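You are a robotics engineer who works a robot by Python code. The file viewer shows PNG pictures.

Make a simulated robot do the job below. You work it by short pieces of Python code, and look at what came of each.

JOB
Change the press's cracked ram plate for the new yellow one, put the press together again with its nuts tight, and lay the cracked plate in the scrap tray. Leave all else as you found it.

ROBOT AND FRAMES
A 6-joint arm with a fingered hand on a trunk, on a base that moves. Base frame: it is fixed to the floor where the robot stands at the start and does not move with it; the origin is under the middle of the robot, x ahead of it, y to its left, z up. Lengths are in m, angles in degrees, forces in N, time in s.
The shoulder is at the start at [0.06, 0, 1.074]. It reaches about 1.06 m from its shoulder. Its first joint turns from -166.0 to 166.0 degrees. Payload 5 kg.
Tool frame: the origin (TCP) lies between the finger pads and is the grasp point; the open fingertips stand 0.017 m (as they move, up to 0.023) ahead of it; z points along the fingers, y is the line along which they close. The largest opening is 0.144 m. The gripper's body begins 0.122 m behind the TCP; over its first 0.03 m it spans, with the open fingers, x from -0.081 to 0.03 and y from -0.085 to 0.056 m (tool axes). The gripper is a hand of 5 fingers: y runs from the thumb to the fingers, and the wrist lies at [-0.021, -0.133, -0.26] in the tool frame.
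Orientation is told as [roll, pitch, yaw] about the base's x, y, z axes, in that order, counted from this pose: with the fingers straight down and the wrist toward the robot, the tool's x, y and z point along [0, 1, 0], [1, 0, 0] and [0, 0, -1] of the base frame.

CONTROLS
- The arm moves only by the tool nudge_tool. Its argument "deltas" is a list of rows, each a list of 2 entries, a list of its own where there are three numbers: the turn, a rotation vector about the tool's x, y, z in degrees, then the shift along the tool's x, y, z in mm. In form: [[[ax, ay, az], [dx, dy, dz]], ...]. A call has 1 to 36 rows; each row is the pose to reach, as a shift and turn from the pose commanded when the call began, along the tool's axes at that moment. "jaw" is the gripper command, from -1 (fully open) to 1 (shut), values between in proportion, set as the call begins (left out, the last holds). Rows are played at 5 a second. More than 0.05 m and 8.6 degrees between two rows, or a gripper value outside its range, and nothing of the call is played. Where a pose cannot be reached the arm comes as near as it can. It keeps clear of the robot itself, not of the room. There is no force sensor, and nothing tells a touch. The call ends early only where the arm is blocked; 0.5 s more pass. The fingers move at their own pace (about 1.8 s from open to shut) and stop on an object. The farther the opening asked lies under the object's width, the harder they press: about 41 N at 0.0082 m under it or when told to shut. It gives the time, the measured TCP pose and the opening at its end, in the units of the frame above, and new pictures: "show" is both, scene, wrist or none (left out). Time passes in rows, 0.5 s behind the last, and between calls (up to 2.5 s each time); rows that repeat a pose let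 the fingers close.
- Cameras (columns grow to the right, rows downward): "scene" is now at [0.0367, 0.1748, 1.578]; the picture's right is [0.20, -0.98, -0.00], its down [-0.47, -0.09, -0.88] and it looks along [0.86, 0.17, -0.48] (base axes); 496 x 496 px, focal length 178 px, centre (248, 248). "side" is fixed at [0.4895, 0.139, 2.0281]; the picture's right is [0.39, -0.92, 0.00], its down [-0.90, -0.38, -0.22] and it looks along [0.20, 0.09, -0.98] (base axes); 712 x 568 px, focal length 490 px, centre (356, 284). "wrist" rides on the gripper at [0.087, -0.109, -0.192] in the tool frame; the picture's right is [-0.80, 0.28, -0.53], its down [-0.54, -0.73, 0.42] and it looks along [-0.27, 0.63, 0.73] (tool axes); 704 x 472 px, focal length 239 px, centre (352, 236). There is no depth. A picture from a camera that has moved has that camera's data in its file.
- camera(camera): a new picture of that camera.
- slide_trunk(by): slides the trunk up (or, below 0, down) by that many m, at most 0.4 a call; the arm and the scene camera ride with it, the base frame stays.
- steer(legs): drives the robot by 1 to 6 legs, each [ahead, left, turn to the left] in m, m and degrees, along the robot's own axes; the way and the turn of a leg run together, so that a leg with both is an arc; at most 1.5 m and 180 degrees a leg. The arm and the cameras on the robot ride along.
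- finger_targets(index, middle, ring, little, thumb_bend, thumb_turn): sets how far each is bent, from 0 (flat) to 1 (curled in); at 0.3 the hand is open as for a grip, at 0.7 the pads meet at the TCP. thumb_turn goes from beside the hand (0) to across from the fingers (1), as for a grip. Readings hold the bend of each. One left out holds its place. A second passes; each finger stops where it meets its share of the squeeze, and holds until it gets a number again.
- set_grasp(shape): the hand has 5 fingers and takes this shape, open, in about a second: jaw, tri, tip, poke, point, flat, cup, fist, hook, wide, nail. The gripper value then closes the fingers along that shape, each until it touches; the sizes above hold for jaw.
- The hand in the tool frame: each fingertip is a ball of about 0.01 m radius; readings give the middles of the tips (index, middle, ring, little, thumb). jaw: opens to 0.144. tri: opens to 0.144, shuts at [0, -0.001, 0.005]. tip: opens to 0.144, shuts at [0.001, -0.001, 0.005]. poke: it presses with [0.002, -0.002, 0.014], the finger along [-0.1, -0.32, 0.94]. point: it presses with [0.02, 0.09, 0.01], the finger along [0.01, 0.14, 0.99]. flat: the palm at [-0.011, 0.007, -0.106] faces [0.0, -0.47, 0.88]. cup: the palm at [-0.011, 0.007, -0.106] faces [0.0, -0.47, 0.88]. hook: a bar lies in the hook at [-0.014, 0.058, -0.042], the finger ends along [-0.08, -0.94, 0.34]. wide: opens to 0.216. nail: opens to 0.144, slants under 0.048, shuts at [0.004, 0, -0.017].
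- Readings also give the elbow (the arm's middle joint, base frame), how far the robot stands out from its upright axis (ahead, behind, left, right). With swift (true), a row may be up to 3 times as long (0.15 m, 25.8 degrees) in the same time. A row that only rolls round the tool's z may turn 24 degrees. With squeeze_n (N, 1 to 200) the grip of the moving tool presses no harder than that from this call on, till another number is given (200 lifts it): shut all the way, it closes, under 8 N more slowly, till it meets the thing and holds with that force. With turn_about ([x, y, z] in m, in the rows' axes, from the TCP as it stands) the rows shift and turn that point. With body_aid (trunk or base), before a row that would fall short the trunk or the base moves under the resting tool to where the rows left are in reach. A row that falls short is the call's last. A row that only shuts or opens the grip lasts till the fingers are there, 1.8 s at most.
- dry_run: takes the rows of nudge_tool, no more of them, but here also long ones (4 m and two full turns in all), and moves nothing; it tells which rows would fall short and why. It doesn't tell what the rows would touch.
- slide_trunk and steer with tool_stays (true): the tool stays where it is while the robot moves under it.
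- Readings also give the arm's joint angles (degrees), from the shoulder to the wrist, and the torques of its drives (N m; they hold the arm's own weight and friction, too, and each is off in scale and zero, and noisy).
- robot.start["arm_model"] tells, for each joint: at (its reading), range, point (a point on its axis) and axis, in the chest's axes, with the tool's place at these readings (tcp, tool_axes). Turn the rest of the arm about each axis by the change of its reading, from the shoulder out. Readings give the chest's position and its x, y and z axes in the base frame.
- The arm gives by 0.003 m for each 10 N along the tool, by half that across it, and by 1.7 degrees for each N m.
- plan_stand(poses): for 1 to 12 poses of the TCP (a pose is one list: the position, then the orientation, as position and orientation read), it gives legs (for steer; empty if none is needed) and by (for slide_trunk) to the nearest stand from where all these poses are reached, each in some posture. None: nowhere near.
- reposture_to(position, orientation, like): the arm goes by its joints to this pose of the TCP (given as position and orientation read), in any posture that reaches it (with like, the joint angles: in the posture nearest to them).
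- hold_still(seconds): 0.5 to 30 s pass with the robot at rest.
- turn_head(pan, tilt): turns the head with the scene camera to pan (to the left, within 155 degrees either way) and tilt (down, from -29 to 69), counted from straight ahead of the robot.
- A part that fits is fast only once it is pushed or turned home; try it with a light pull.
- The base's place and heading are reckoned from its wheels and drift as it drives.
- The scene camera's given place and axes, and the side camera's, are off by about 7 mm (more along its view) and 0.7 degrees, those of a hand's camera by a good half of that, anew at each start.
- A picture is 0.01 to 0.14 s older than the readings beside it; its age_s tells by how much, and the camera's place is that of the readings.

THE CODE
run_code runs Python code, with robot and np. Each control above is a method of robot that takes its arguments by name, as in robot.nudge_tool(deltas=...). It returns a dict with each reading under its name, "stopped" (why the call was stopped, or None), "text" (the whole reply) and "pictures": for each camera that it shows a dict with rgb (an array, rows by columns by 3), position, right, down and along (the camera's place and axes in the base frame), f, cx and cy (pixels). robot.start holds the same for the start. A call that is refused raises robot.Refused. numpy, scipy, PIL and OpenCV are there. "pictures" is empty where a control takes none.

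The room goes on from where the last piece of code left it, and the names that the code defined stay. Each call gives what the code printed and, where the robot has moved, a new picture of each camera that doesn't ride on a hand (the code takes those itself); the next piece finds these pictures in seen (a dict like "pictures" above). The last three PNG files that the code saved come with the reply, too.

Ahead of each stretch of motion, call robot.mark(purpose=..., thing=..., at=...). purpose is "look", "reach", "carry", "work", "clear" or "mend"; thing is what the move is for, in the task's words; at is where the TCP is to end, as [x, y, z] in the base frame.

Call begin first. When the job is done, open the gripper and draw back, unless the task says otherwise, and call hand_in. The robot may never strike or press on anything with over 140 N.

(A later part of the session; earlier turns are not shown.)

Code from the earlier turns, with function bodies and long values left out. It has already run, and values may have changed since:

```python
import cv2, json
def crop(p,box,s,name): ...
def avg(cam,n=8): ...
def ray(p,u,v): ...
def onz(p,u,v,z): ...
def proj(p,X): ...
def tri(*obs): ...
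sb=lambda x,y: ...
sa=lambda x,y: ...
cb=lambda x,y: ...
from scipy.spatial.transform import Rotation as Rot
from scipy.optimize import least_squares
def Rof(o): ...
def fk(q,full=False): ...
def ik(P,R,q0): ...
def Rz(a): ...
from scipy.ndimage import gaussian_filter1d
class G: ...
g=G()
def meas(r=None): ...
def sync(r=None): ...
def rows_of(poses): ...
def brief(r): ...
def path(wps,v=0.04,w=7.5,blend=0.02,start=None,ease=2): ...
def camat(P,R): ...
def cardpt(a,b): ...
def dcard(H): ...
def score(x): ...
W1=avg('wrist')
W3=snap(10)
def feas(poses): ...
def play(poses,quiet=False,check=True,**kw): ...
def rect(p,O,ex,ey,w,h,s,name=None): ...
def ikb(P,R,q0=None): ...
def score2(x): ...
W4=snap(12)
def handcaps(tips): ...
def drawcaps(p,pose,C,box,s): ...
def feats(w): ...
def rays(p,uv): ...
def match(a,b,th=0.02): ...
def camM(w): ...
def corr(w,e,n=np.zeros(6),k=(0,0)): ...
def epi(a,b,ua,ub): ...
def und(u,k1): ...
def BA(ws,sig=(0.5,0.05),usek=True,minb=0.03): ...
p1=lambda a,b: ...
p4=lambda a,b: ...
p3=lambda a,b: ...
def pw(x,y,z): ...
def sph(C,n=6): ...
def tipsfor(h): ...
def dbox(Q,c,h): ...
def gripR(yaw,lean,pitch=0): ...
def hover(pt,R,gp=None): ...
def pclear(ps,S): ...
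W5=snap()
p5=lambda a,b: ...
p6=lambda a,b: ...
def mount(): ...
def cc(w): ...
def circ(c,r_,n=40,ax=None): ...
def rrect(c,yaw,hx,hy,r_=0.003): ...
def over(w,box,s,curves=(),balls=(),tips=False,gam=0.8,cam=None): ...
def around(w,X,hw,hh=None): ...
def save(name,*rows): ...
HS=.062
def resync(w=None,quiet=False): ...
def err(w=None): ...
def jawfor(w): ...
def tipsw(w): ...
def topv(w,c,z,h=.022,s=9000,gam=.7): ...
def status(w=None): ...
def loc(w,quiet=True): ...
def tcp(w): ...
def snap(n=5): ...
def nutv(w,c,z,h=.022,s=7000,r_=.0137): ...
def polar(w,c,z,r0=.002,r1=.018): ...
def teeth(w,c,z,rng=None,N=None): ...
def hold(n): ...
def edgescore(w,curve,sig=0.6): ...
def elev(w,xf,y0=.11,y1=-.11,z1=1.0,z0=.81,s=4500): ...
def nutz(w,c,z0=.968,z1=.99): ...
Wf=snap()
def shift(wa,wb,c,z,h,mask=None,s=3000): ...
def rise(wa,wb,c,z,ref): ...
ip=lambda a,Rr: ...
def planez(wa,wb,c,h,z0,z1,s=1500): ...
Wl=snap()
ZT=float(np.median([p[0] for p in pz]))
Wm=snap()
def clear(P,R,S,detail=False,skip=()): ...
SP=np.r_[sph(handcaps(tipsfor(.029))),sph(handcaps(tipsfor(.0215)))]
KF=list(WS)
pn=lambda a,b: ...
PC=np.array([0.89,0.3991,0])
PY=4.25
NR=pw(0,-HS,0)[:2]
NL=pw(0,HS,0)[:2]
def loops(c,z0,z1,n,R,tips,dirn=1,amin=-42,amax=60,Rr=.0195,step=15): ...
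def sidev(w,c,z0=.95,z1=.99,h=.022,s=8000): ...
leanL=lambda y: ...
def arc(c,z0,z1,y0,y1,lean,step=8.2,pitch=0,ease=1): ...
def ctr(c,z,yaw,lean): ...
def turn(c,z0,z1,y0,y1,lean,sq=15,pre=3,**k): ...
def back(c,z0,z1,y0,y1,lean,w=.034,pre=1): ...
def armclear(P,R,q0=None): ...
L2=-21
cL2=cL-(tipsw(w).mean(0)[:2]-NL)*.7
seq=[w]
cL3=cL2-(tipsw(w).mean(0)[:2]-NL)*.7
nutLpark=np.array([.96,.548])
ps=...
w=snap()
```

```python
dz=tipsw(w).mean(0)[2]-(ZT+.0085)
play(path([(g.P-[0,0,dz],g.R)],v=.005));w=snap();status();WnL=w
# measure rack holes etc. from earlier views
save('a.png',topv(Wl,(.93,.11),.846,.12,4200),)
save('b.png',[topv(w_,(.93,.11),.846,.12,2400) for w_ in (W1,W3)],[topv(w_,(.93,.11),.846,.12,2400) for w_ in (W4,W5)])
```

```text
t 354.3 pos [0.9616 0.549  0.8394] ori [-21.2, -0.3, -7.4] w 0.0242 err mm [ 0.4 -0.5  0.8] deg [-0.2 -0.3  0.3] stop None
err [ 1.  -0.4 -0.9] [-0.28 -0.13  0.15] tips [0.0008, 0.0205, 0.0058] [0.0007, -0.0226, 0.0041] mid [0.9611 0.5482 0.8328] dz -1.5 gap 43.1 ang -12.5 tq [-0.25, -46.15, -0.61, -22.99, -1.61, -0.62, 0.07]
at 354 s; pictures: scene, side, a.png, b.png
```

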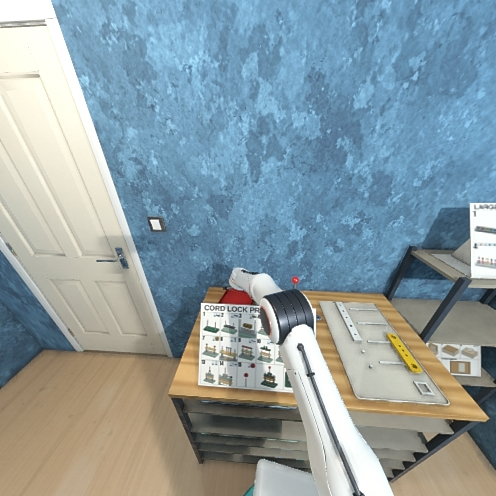

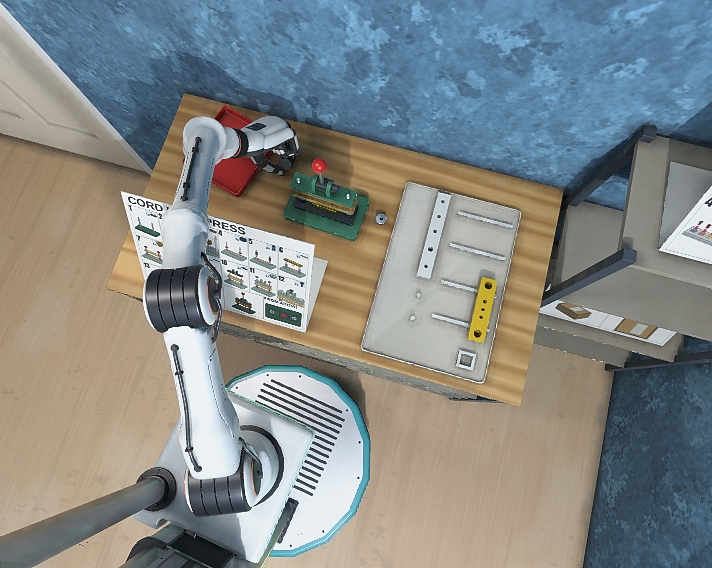

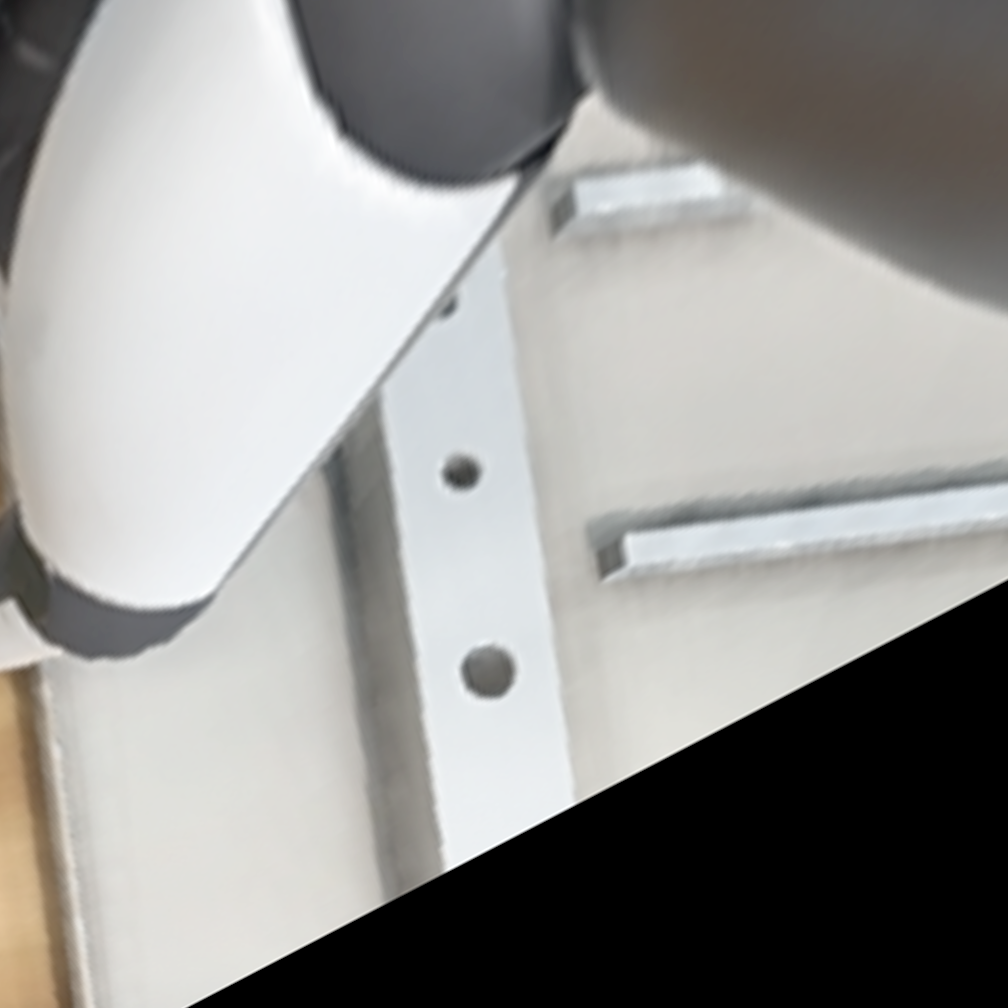

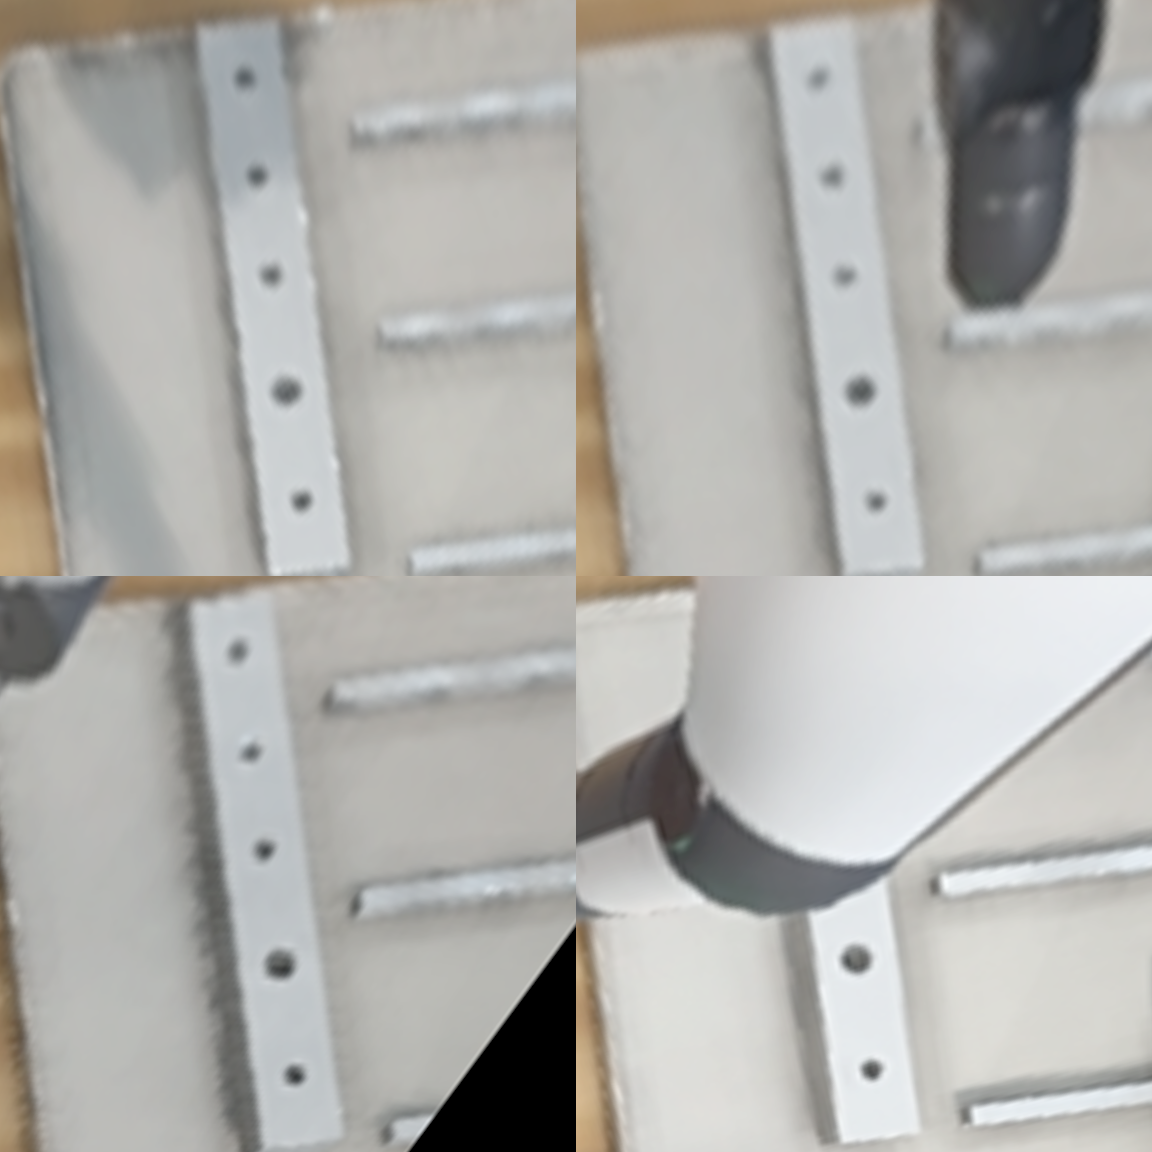

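```python
def box(c,yaw,hx,hy,z0,z1):
    a=rrect([c[0],c[1],z0],yaw,hx,hy,1e-5)[::5];b=rrect([c[0],c[1],z1],yaw,hx,hy,1e-5)[::5]
    return np.array([a[0],a[1],b[1],a[1],a[2],b[2],a[2],a[3],b[3],a[3],a[0],b[0],b[1],b[2],b[3],b[0]])
cvc=[box(PC,PY,.012,.012,.971,.997),box(pw(0,-.017,0),PY,.015,.004,.957,.985)]
save('a.png',[over(W1,(140,0,215,70),6,cvc),over(W4,around(W4,pw(0,0,.98),30,35),6,cvc)],[over(Wf,around(Wf,pw(0,0,.98),42),5.5,cvc),over(Wl,around(Wl,pw(0,0,.98),75,66),3.5,cvc)])
def blob(w,X,r_,dark=True,s=8000):
    """centre of a dark round hole near X on its plane"""
    h=r_*1.7;im=cv2.cvtColor(topv(w,X[:2],X[2],h,s,1),cv2.COLOR_RGB2GRAY).astype(float);n=len(im)
    yy,xx=np.mgrid[:n,:n];rr=np.hypot(yy-n/2,xx-n/2)/s
    bg=np.median(im[(rr>r_*1.35)&(rr<h)]);fg=np.percentile(im[rr<r_*.8],70);m=((im<(bg+fg)/2)&(rr<h)).astype(np.uint8)
    cs=max(cv2.findContours(m,cv2.RETR_EXTERNAL,cv2.CHAIN_APPROX_NONE)[0],key=cv2.contourArea);M=cv2.moments(cv2.convexHull(cs))
    Y=np.array([X[0]+h-M['m01']/M['m00']/s,X[1]+h-M['m10']/M['m00']/s,X[2]])
    return Y,np.sqrt(M['m00']/np.pi)/s
def holetri(ws,X,r_):
    for it in range(2):
        ob=[];rs=[]
        for w in ws:
            Y,rr=blob(w,X,r_);ob.append((cc(w),*proj(cc(w),Y)));rs.append(round(rr*1000,1))
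        X,res=tri(*ob)
    return X,rs,res
H2=holetri([W1,W3,W4,W5,Wl,Wm],np.array([.8895,.112,.849]),.0064);print(H2)
H1=holetri([W1,W3,W4,W5],np.array([.8435,.106,.849]),.0044);print(H1)
H3=holetri([W1,W3,W4,Wl],np.array([.937,.118,.849]),.0044);print(H3)
```

```text
(array([0.8914, 0.1103, 0.8415]), [np.float64(6.2), np.float64(6.3), np.float64(6.4), np.float64(6.3), np.float64(6.5), np.float64(6.5)], [array([ 0.1, -0. ]), array([ 0. , -0.1]), array([ 0.1, -0. ]), array([0.2, 0. ]), array([-0.3,  0.4]), array([-0.6, -0.1])])
(array([0.8449, 0.104 , 0.8413]), [np.float64(4.8), np.float64(4.9), np.float64(4.6), np.float64(4.3)], [array([0. , 0.1]), array([-0.1, -0.1]), array([0. , 0.1]), array([0., 0.])])
(array([0.9399, 0.117 , 0.8418]), [np.float64(5.2), np.float64(5.4), np.float64(5.1), np.float64(4.7)], [array([-0.,  0.]), array([ 0., -0.]), array([ 0.1, -0. ]), array([-0.1,  0.2])])
at 354 s; pictures: a.png
```

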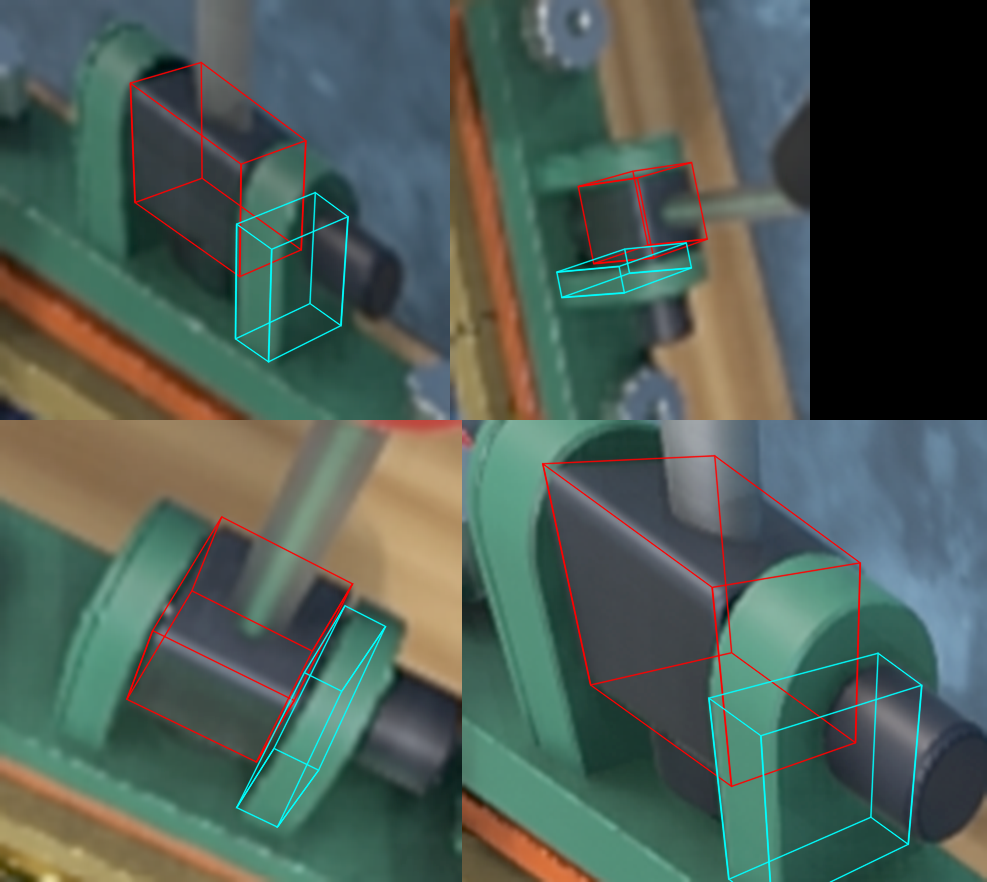

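```python
LH=40;ZC=.985
RH=gripR(0,LH);zt=RH[:,2]
S30=sph(handcaps(tipsfor(.031)))
pre=hover(pw(0,0,ZC)-zt*.055,RH)
p0=(g.P+[0,0,.001],g.R)
ps=[p0]*3+path([(g.P+[0,.01,.12],g.R),(np.array([.93,.52,1.14]),gripR(-8,-10)),(np.array([.895,.39,1.15]),gripR(0,18)),hover(pw(0,0,ZC)-zt*.135,RH),pre],start=p0,v=.042,blend=.03)
print(len(ps),[clear(P,R,S30,True,('table',))[:2] for P,R in ps[::2]],feas(ps)[0])
q=g.r['joint angles']
for P,R in ps[::2]:
    a,q,e=armclear(P,R,q);print(a,q.round()[[0,1,3,4,5,6]],end=' ')
for d in(.04,.03,.02,.01,0):
    P,R=hover(pw(0,0,ZC)-zt*d,RH);print(d,clear(P,R,sph(handcaps(tipsfor(.031))),True,('table',)),clear(P,R,sph(handcaps(tipsfor(.0205))),True,('table','cheek')))
P,R=hover([.8914,.1103,.8415+.042],RH);print(armclear(P,R,q))
```

```text
21 [(0.0785, 'wall'), (0.0785, 'wall'), (0.078, 'wall'), (0.0797, 'wall'), (0.0902, 'ball'), (0.1052, 'ball'), (0.0637, 'ball'), (0.0435, 'ball'), (0.0461, 'ball'), (0.0457, 'ball'), (0.0253, 'cheek')] True
0.029 [-30.  52.  68. -66.  59.  45.] 0.029 [-30.  52.  68. -66.  59.  45.] 0.057 [-30.  49.  67. -65.  62.  40.] 0.117 [-30.  44.  64. -62.  69.  30.] 0.183 [-28.  34.  67. -56.  69.  24.] 0.25 [-25.  26.  67. -48.  70.  15.] 0.268 [-14.  16.  79. -24.  57.   3.] 0.255 [  1.  11.  87.   8.  54. -24.] 0.234 [ 14.  16.  91.  32.  61. -47.] 0.201 [ 17.  21.  95.  44.  62. -58.] 0.162 [ 14.  21.  99.  49.  57. -61.] 0.04 (0.0139, 'cheek', 2) (0.0165, 'rod', 2)
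0.03 (0.0084, 'cheek', 18) (0.0119, 'rod', 2)
0.02 (0.0053, 'cheek', 18) (0.0084, 'rod', 2)
0.01 (0.005, 'cheek', 18) (0.0061, 'rod', 18)
0 (0.005, 'cheek', 18) (0.006, 'rod', 18)
(0.288, array([ 36.5106,  49.0732,   0.    ,  75.9256,  40.123 ,  74.891 , -81.7594]), np.float64(0.0))
at 354 s; pictures: scene, side
```

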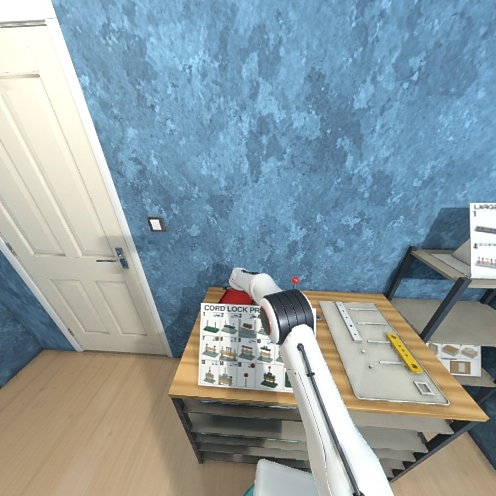

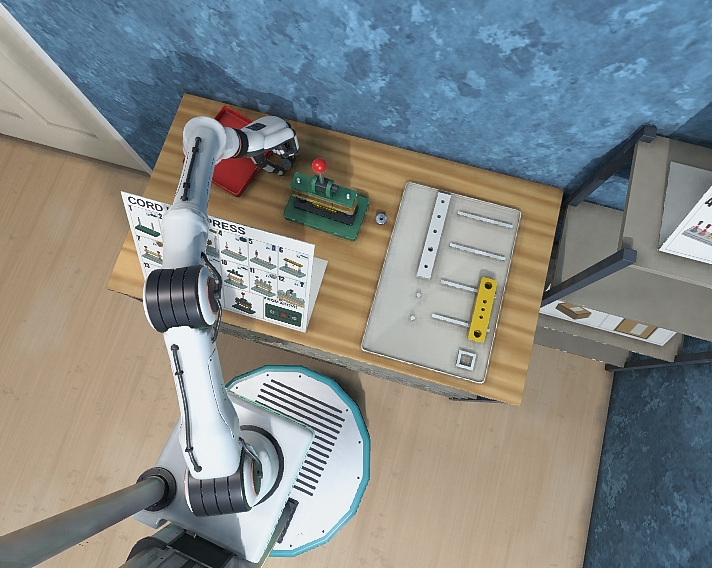

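```python
robot.mark(purpose='reach',thing='press head',at=pw(0,0,.989).round(4).tolist())
play(ps,jaw=jawfor(.042));w=snap();status();Wh0=w
save('a.png',over(w,(170,130,450,400),3.5,cvc+[circ([*NL,.966],.004),circ([*NR,.966],.004),rrect(pw(0,0,.957),PY,.019,.078)],tips=True))
```

```text
t 360.3 pos [0.8925 0.3609 1.0313] ori [39.5, -0.1, 4.4] w 0.0422 err mm [-1.4  0.7  0.1] deg [-0.5 -0.1  0.1] stop None
err [-1.51  1.7   1.22] [-0.46 -0.14  0.19] tips [0.0002, 0.0309, 0.0058] [0.0008, -0.032, 0.0038] mid [0.8916 0.3652 1.029 ] dz -1.8 gap 62.9 ang 0.9 tq [0.52, -34.01, -0.28, -22.98, 2.09, 0.75, -0.1]
at 360 s; pictures: scene, side, a.png
```

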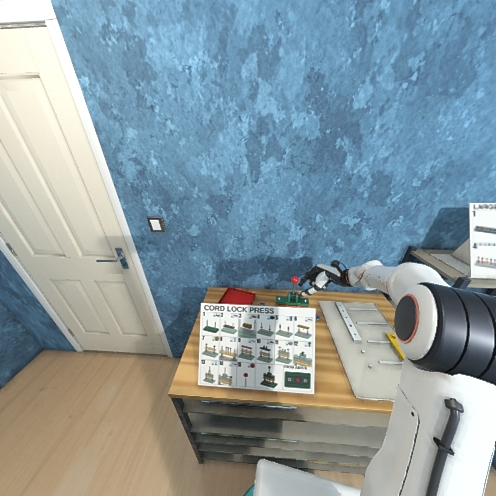

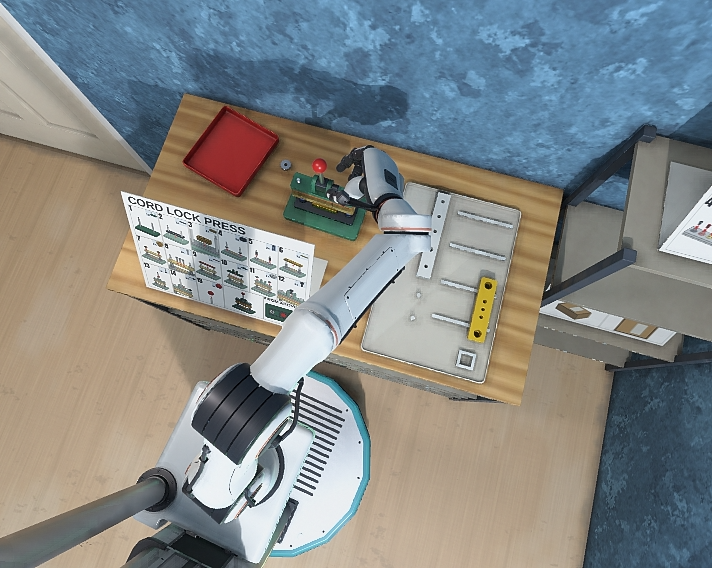

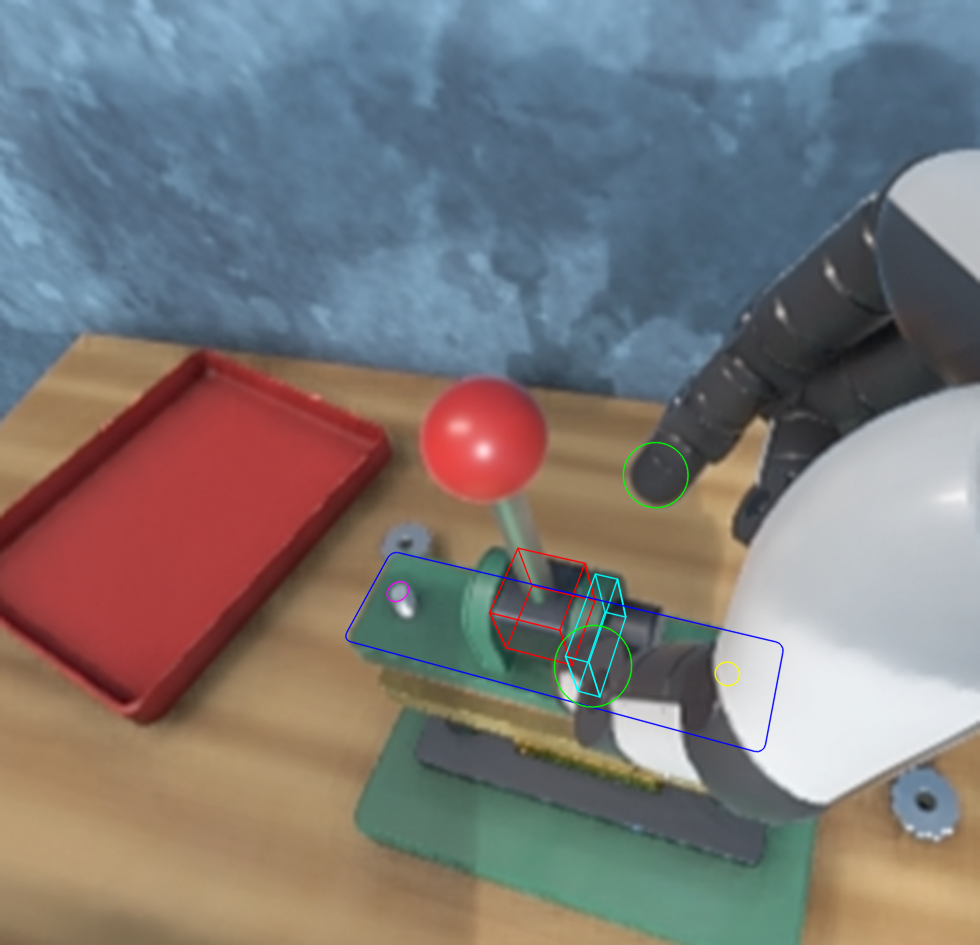

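```python
KF.append(Wh0)
tgt=pw(0,0,ZC)+np.array([.0011,-.0012,-.0008])
play(path([hover(tgt,RH)],v=.018),quiet=True);w=snap();status();print((tipsw(w).mean(0)-pw(0,0,ZC))*1000)
tgt=tgt-(tipsw(w).mean(0)-pw(0,0,ZC))*.7
play([hover(tgt,RH)]*5,jaw=1,squeeze_n=25,quiet=True);w=snap();status();print((tipsw(w)-pw(0,0,ZC))*1000);Wh1=w
save('a.png',over(w,around(w,pw(0,0,.975),110,90),4,cvc+[circ([*NL,.966],.004),circ([*NR,.966],.004),rrect(pw(0,0,.957),PY,.019,.078)],tips=True))
```

```text
err [-0.07  2.99 -0.3 ] [-0.44 -0.12  0.21] tips [0.0002, 0.0309, 0.0058] [0.0008, -0.032, 0.0038] mid [0.8915 0.4006 0.9845] dz -1.8 gap 62.9 ang 0.9 tq [1.44, -34.65, -0.72, -22.11, 1.87, 0.85, -0.23]
[ 1.5002  1.4953 -0.4633]
err [ 0.38  2.99 -0.03] [-0.46 -0.15  0.16] tips [0.0011, 0.0171, 0.0049] [0.0002, -0.0227, 0.0044] mid [0.8887 0.3994 0.9853] dz 0.3 gap 39.8 ang 1.6 tq [0.82, -34.87, -0.55, -22.76, 1.92, 0.92, -0.12]
[[ 18.4585   2.3327   0.471 ]
 [-21.1451  -1.74     0.2052]]
at 363 s; pictures: scene, side, a.png
```

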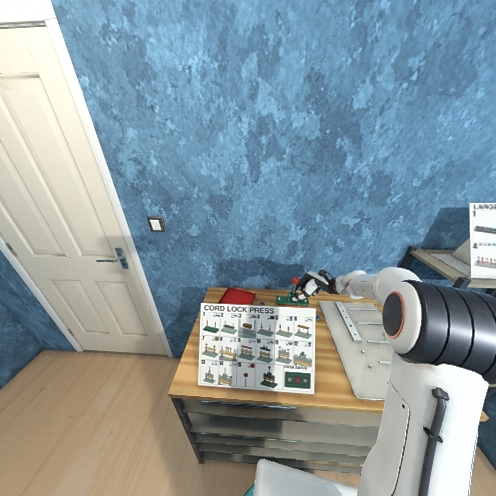

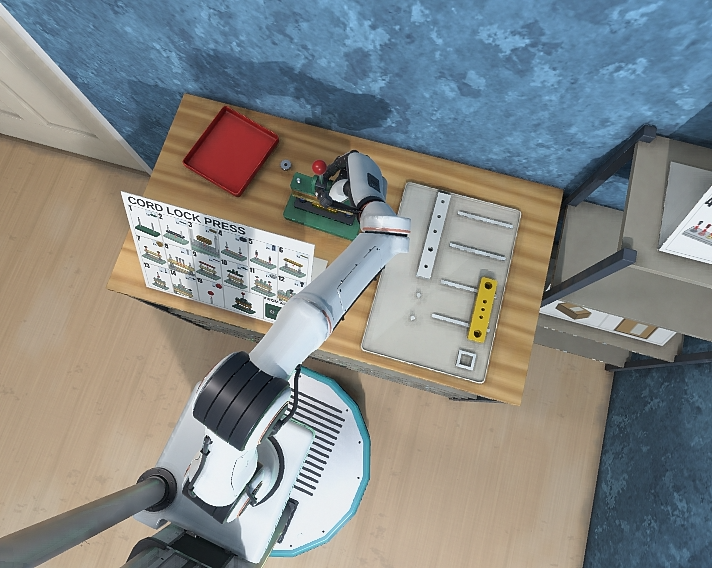

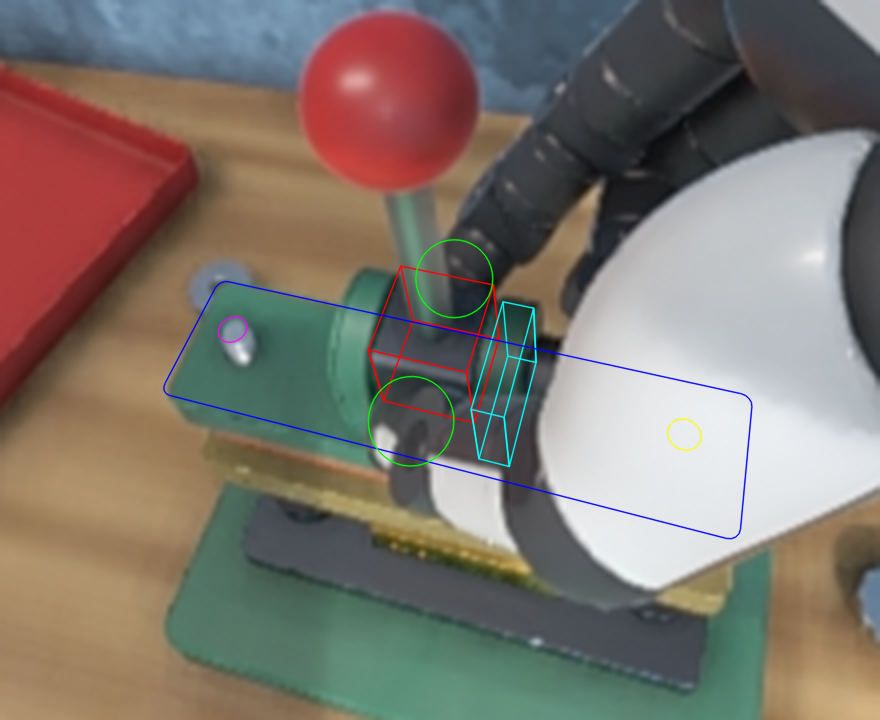

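```python
robot.mark(purpose='carry',thing='press head',at=[0.891,0.107,0.888])
P0=g.P.copy()
play([(P0+[0,0,d],g.R) for d in(.002,.005,.008)],quiet=True);wa=snap();status()
def headcv(dz): return [box(PC,PY,.012,.012,.971+dz,.997+dz),circ([*NL,.957+dz],.0047),circ([*NL,.966],.004),rrect(pw(0,0,.957+dz),PY,.019,.078)]
save('a.png',over(wa,around(wa,pw(0,0,.975),110,90),4,headcv(.006),tips=True))
```

```text
err [-0.6   3.22 -3.15] [-0.62 -0.09  0.16] tips [0.0011, 0.0171, 0.0049] [-0.0012, -0.0232, 0.0032] mid [0.8875 0.3987 0.9902] dz 0.2 gap 40.4 ang 4.2 tq [0.8, -41.02, -0.76, -29.14, 3.47, 2.31, 0.17]
at 364 s; pictures: scene, side, a.png
```

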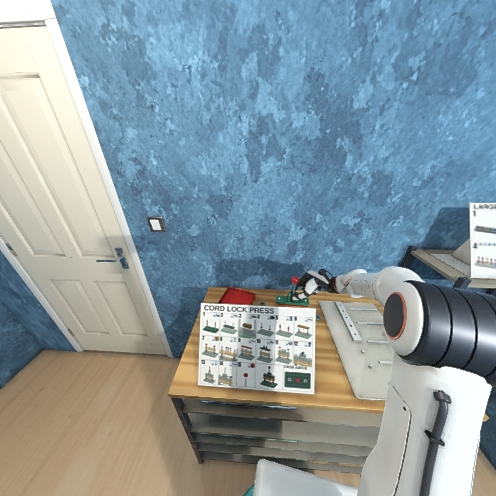

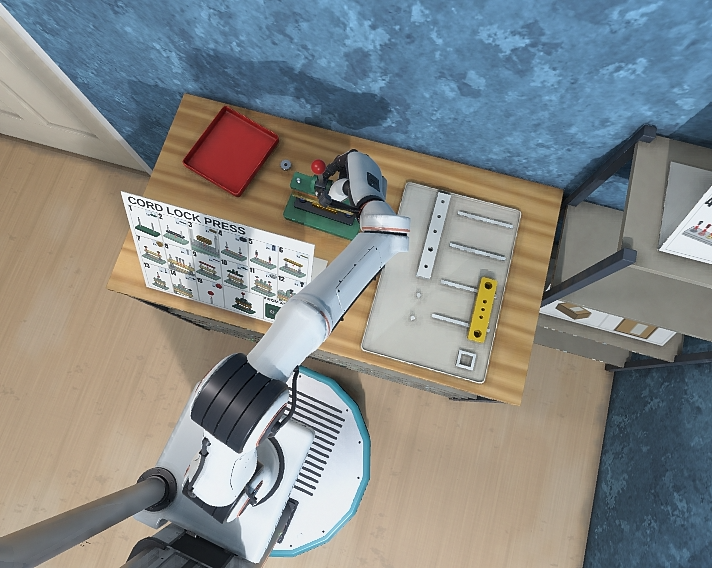

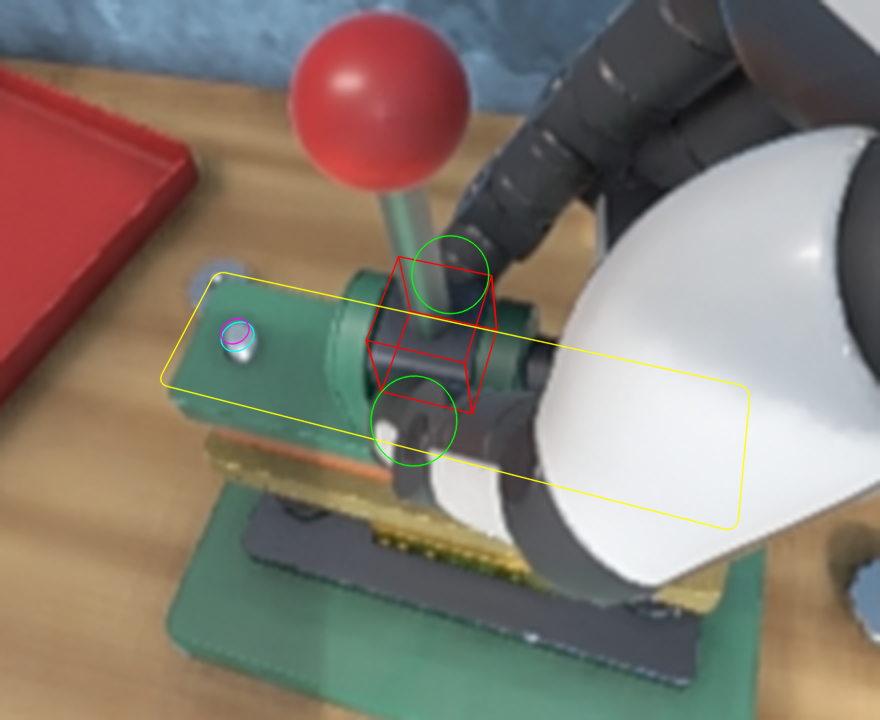

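```python
play([(P0+[0,0,d],g.R) for d in(.0105,.013)],quiet=True);wb=snap();status()
save('a.png',[over(w,around(w,pw(0,.03,.985),60,85),4.5,headcv(d),tips=True) for w,d in((wa,.002),(wb,.007))])
```

```text
err [-0.63  1.93  0.24] [-0.52 -0.13  0.06] tips [0.0011, 0.0171, 0.0049] [-0.0012, -0.0232, 0.0032] mid [0.8875 0.3974 0.9986] dz 0.2 gap 40.4 ang 4.1 tq [1.28, -40.84, -0.12, -29.28, 3.41, 1.99, 0.17]
at 365 s; pictures: scene, side, a.png
```

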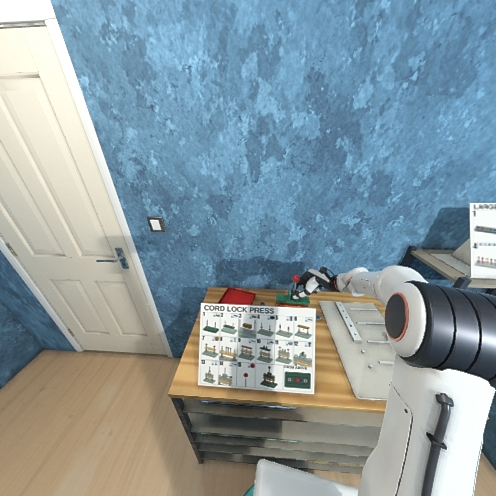

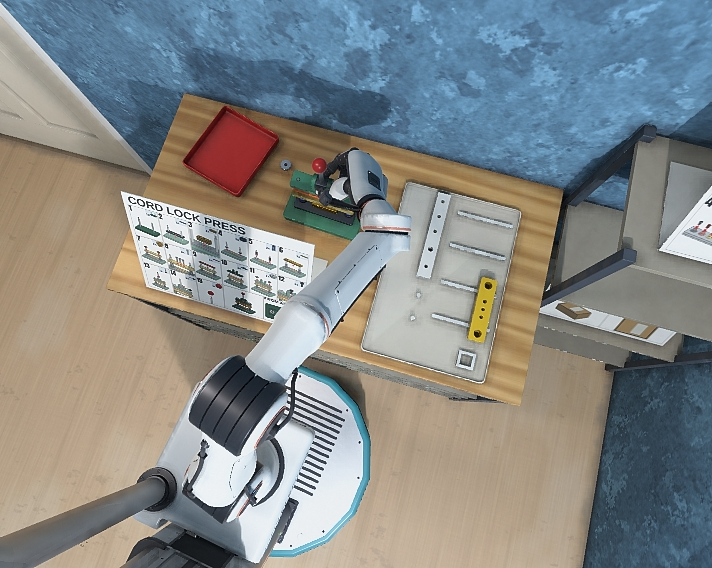

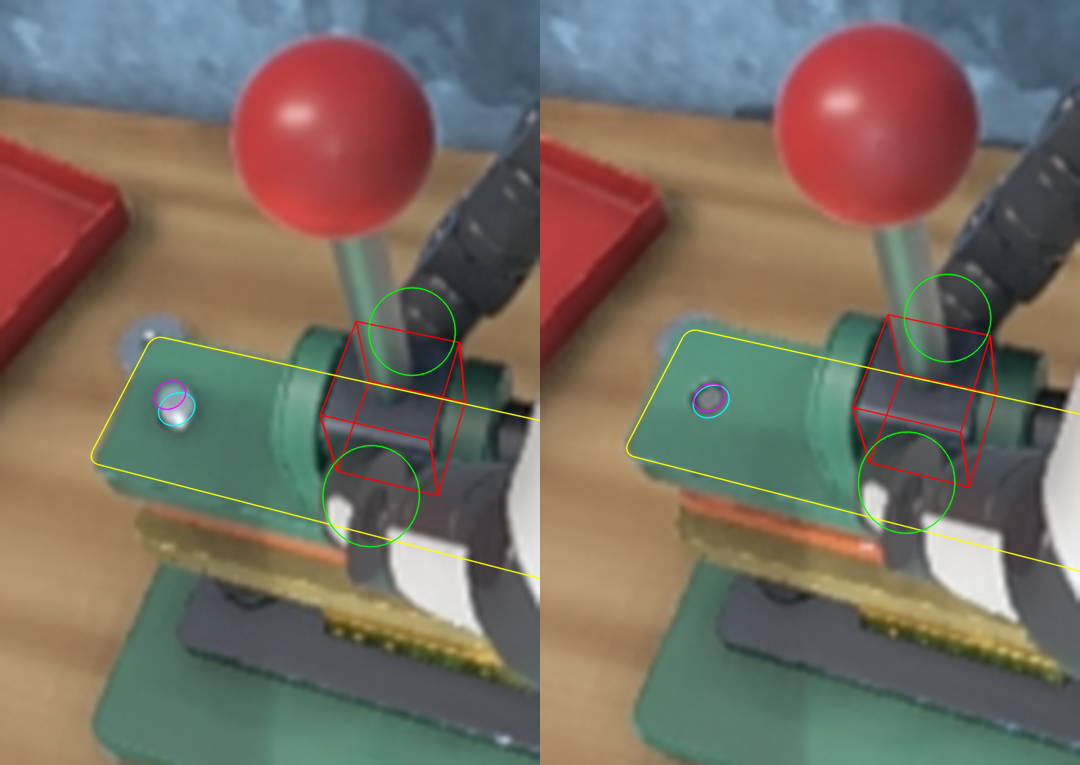

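```python
HB=H2[0].copy();ZR=.8415
g.gone={'ball','rod','cheek','pin'}
off=tgt-pw(0,0,ZC)
ps=path([(P0+[0,0,.058],g.R),hover(np.r_[HB[:2],ZC+.045]+off*[1,1,0]+[0,.06,0],RH),hover(np.r_[HB[:2],.96]+off*[1,1,0],RH),hover(np.r_[HB[:2],.912]+off*[1,1,0],RH)],v=.025,blend=.012,ease=3)
print(len(ps),[np.round(p[0],3).tolist() for p in ps[:6]])
play(ps,jaw=1,squeeze_n=29);w=snap();status();Wh2=w
save('a.png',[over(w_,(230,170,430,400),2.8) for w_ in (Wh1,Wh2)])
```

```text
20 [[0.891, 0.393, 1.008], [0.891, 0.393, 1.02], [0.891, 0.393, 1.038], [0.891, 0.377, 1.046], [0.892, 0.353, 1.044], [0.892, 0.328, 1.043]]
t 370.3 pos [0.8922 0.1053 0.9203] ori [39.6, 0.0, 4.3] w 0.0172 err mm [-0.5  0.9  4.3] deg [-0.4 -0.   0. ] stop None
err [0.39 1.95 3.57] [-0.42 -0.1   0.21] tips [0.0016, 0.0167, 0.0045] [-0.0036, -0.0209, 0.0028] mid [0.8909 0.1077 0.9161] dz 2.0 gap 38.0 ang 7.9 tq [0.8, -49.61, -0.45, -27.07, 4.04, 3.08, 0.23]
at 371 s; pictures: scene, side, a.png
```

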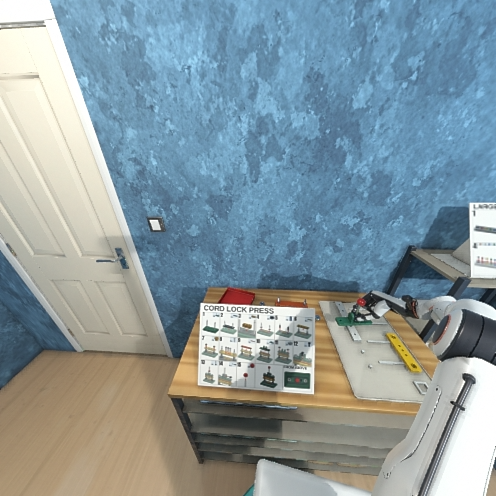

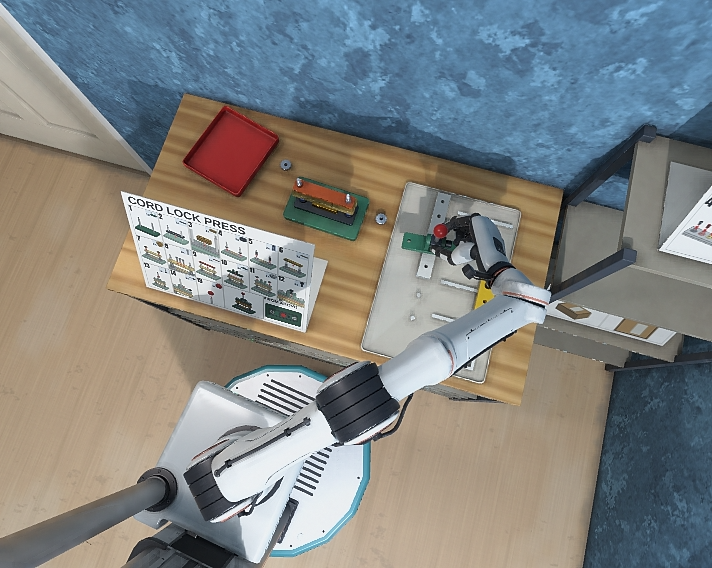

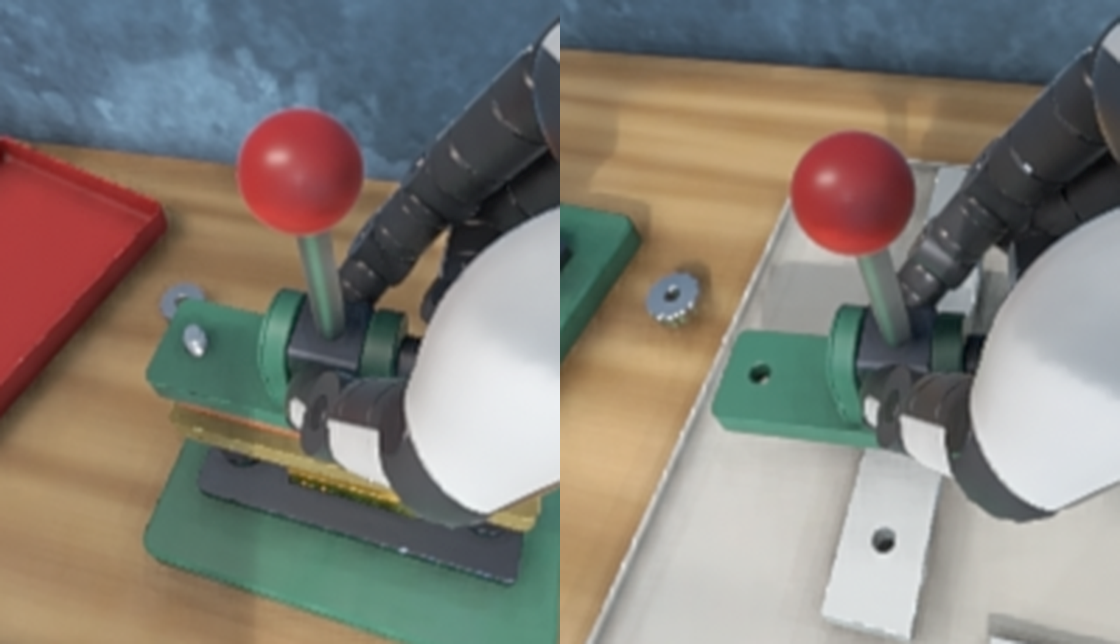

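```python
def seg(a,b,n=12): return np.linspace(a,b,n)
def findedge(w,cam,pts,tan,rng=2.5):
    uv=proj(cam,pts);t=proj(cam,pts+tan*1e-4)-uv;t/=np.linalg.norm(t,axis=1)[:,None];nr=np.c_[-t[:,1],t[:,0]]
    s=np.arange(-rng-1,rng+1.01,.125);G=(uv[:,None]+nr[:,None]*s[None,:,None])
    f=w['rgb'].astype(np.float32);pr=0
    for k in(-.7,0,.7):
        m=(G+t[:,None]*k).astype(np.float32);pr=pr+cv2.remap(f,m[...,0],m[...,1],cv2.INTER_CUBIC)/3
    gr=np.linalg.norm(gaussian_filter1d(pr,4,axis=1,order=1),axis=2)*8;gr[:,:8]=0;gr[:,-8:]=0
    i=gr.argmax(1);return uv+nr*s[i][:,None],nr,gr.max(1)
def xf(p,X,c): return (X-c)@Rot.from_rotvec(np.radians(p[3:6])).as_matrix().T+c+p[:3]/1000
def fitpose(ws,curves,c,p0=None,sig=(5,5,5,5,5,5),ball=None,rngs=(4,2.5,1.5),thr=4,pm=None):
    """curves in world at nominal pose, p: mm,deg about c"""
    p=np.zeros(6) if p0 is None else np.array(p0,float);pm=p.copy() if pm is None else np.array(pm,float)
    X=np.concatenate(curves);T=np.concatenate([np.gradient(cv_,axis=0) for cv_ in curves]);T/=np.linalg.norm(T,axis=1)[:,None]
    for rng in rngs:
        obs=[]
        for w in ws:
            cam=cc(w);Y=xf(p,X,c);e,nr,gm=findedge(w,cam,Y,(xf(p,X+T*1e-3,c)-Y)*1e3,rng);obs.append((cam,e,nr,gm>thr))
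        def f(q):
            r=np.concatenate([((proj(cam,xf(q,X,c))-e)*nr).sum(1)[ok] for cam,e,nr,ok in obs])/.4
            r=np.sign(r)*np.sqrt(2*np.log1p(r*r/2))*.6
            if ball is not None:
                cam=obs[0][0];B=xf(q,ball[0][None],c)[0];r=np.r_[r,(proj(cam,B)-ball[1])/.2,(np.linalg.norm(B-cam['position'])-ball[2])/.001]
            return np.r_[r,(q-pm)/np.array(sig)]
        s=least_squares(f,p);p=s.x
    return p,np.sqrt(np.diag(np.linalg.inv(s.jac.T@s.jac))),np.median(np.abs(s.fun[:-6]))*.4/.6
def ballfit(w,X,R=.0150):
    cam=cc(w);a=w['rgb'].astype(float);red=(a[...,0]-a[...,1])/(a[...,0]+a[...,1]+1)
    u,v=proj(cam,X);rp=R*cam['f']/((X-cam['position'])@cam['along']);yy,xx=np.mgrid[:472,:704]
    m=((red>.3)&(np.hypot(xx-u,yy-v)<rp*1.7)).astype(np.float32)
    big=cv2.resize(cv2.GaussianBlur(m,(0,0),.8),None,fx=4,fy=4,interpolation=cv2.INTER_CUBIC)>.5
    cs=max(cv2.findContours(big.astype(np.uint8),cv2.RETR_EXTERNAL,cv2.CHAIN_APPROX_NONE)[0],key=cv2.contourArea)[:,0].astype(float)
    d=rays(cam,(cs+.5)/4-.5);n=np.linalg.lstsq(d,np.ones(len(d)),rcond=None)[0];ca=1/np.linalg.norm(n);ax=n*ca
    return proj(cam,cam['position']+ax*.1),R/np.sqrt(1-ca*ca)
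BALL=pw(-.001,0,1.0777)
uv1,d1=ballfit(Wh1,BALL);print(uv1,proj(cc(Wh1),BALL),d1,np.linalg.norm(BALL-cc(Wh1)['position']))
o,dd=ray(cc(Wh1),*uv1);BALL=o+dd*np.linalg.norm(BALL-o);kb=np.linalg.norm(BALL-o)/d1
zt_,zb_=.957,.943
headE=[seg(pw(.019,.03,zt_),pw(.019,.072,zt_)),seg(pw(-.014,.078,zt_),pw(.014,.078,zt_)),seg(pw(-.019,.02,zb_),pw(-.019,.072,zb_)),circ(pw(0,HS,zt_),.0047,20)[:-1]]
p_ref=fitpose([Wh1],headE[:2],pw(0,0,ZC),sig=(1,1,.2,.05,.05,.5));print(p_ref)
def headpose(w,p0):
    uv,d=ballfit(w,xf(np.array(p0,float),BALL[None],pw(0,0,ZC))[0])
    return fitpose([w],headE,pw(0,0,ZC),p0,ball=(BALL,uv,d*kb),rngs=(5,3,2,1.5))
d0=(tipsw(Wh2).mean(0)-pw(0,0,ZC))*1000
ph,sd,md=headpose(Wh2,[d0[0],d0[1],d0[2]-4,0,0,8]);print(ph,ph[:3]-d0,sd,md)
TIP=pw(0,0,.931)
print('tappet tip',xf(ph,TIP[None],pw(0,0,ZC)),'hole',HB)
print(blob(Wh2,H1[0],.0044)[0]-H1[0])
save('a.png',over(Wh2,(265,205,385,345),7,[xf(ph,c_,pw(0,0,ZC)) for c_ in headE+cvc[:1]],balls=[(xf(ph,BALL[None],pw(0,0,ZC))[0],.015)],tips=True))
```

```text
[336.6998 231.3529] [335.4865 225.9388] 0.1636241156621706 0.1687361470126319
(array([ 0.1994, -0.8009, -0.0151, -0.0016, -0.0009, -0.0618]), array([0.4815, 0.3045, 0.198 , 0.0499, 0.05  , 0.4291]), np.float64(0.13886557794612192))
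[  -0.6379 -291.9865  -74.0602   -2.6841   -0.3584    6.5294] [-1.5693 -0.6239 -5.1954] [0.5062 0.3824 0.7147 0.0986 0.3179 0.6416] 0.34515318631460534
tappet tip [[0.8898 0.1046 0.857 ]] hole [0.8914 0.1103 0.8415]
[ 0.0003 -0.0005  0.    ]
at 371 s; pictures: a.png
```

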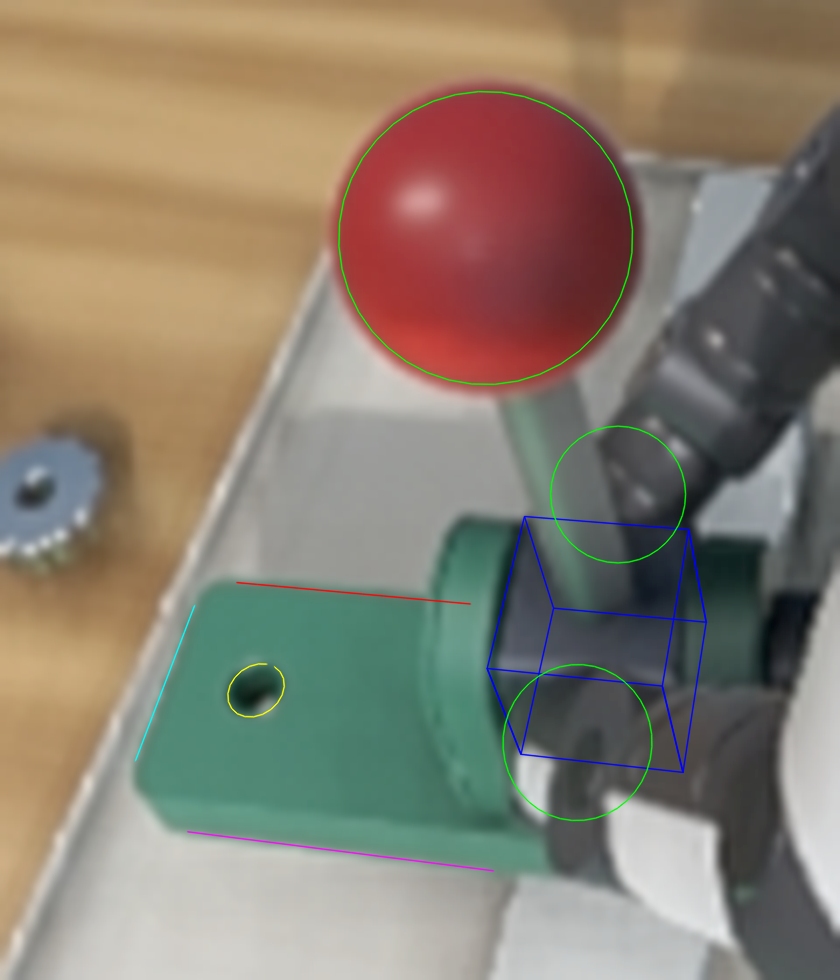

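```python
def cheek(y,a0,a1,zc=.985,r_=.015,n=14): return np.array([pw(r_*np.cos(a),y,zc+r_*np.sin(a)) for a in np.radians(np.linspace(a0,a1,n))])
ck=[cheek(.0135,20,150),cheek(-.0135,20,110),cheek(-.0225,20,110),cheek(.0225,20,170)]
save('a.png',[over(Wh1,(315,255,385,325),8,ck),over(Wf,around(Wf,pw(0,0,.985),35),8,ck)],[over(Wl,around(Wl,pw(0,0,.985),70),4,ck),over(Wh2,(315,262,385,332),8,[xf(ph,c_,pw(0,0,ZC)) for c_ in ck])])
```

```text
at 371 s; pictures: a.png
```

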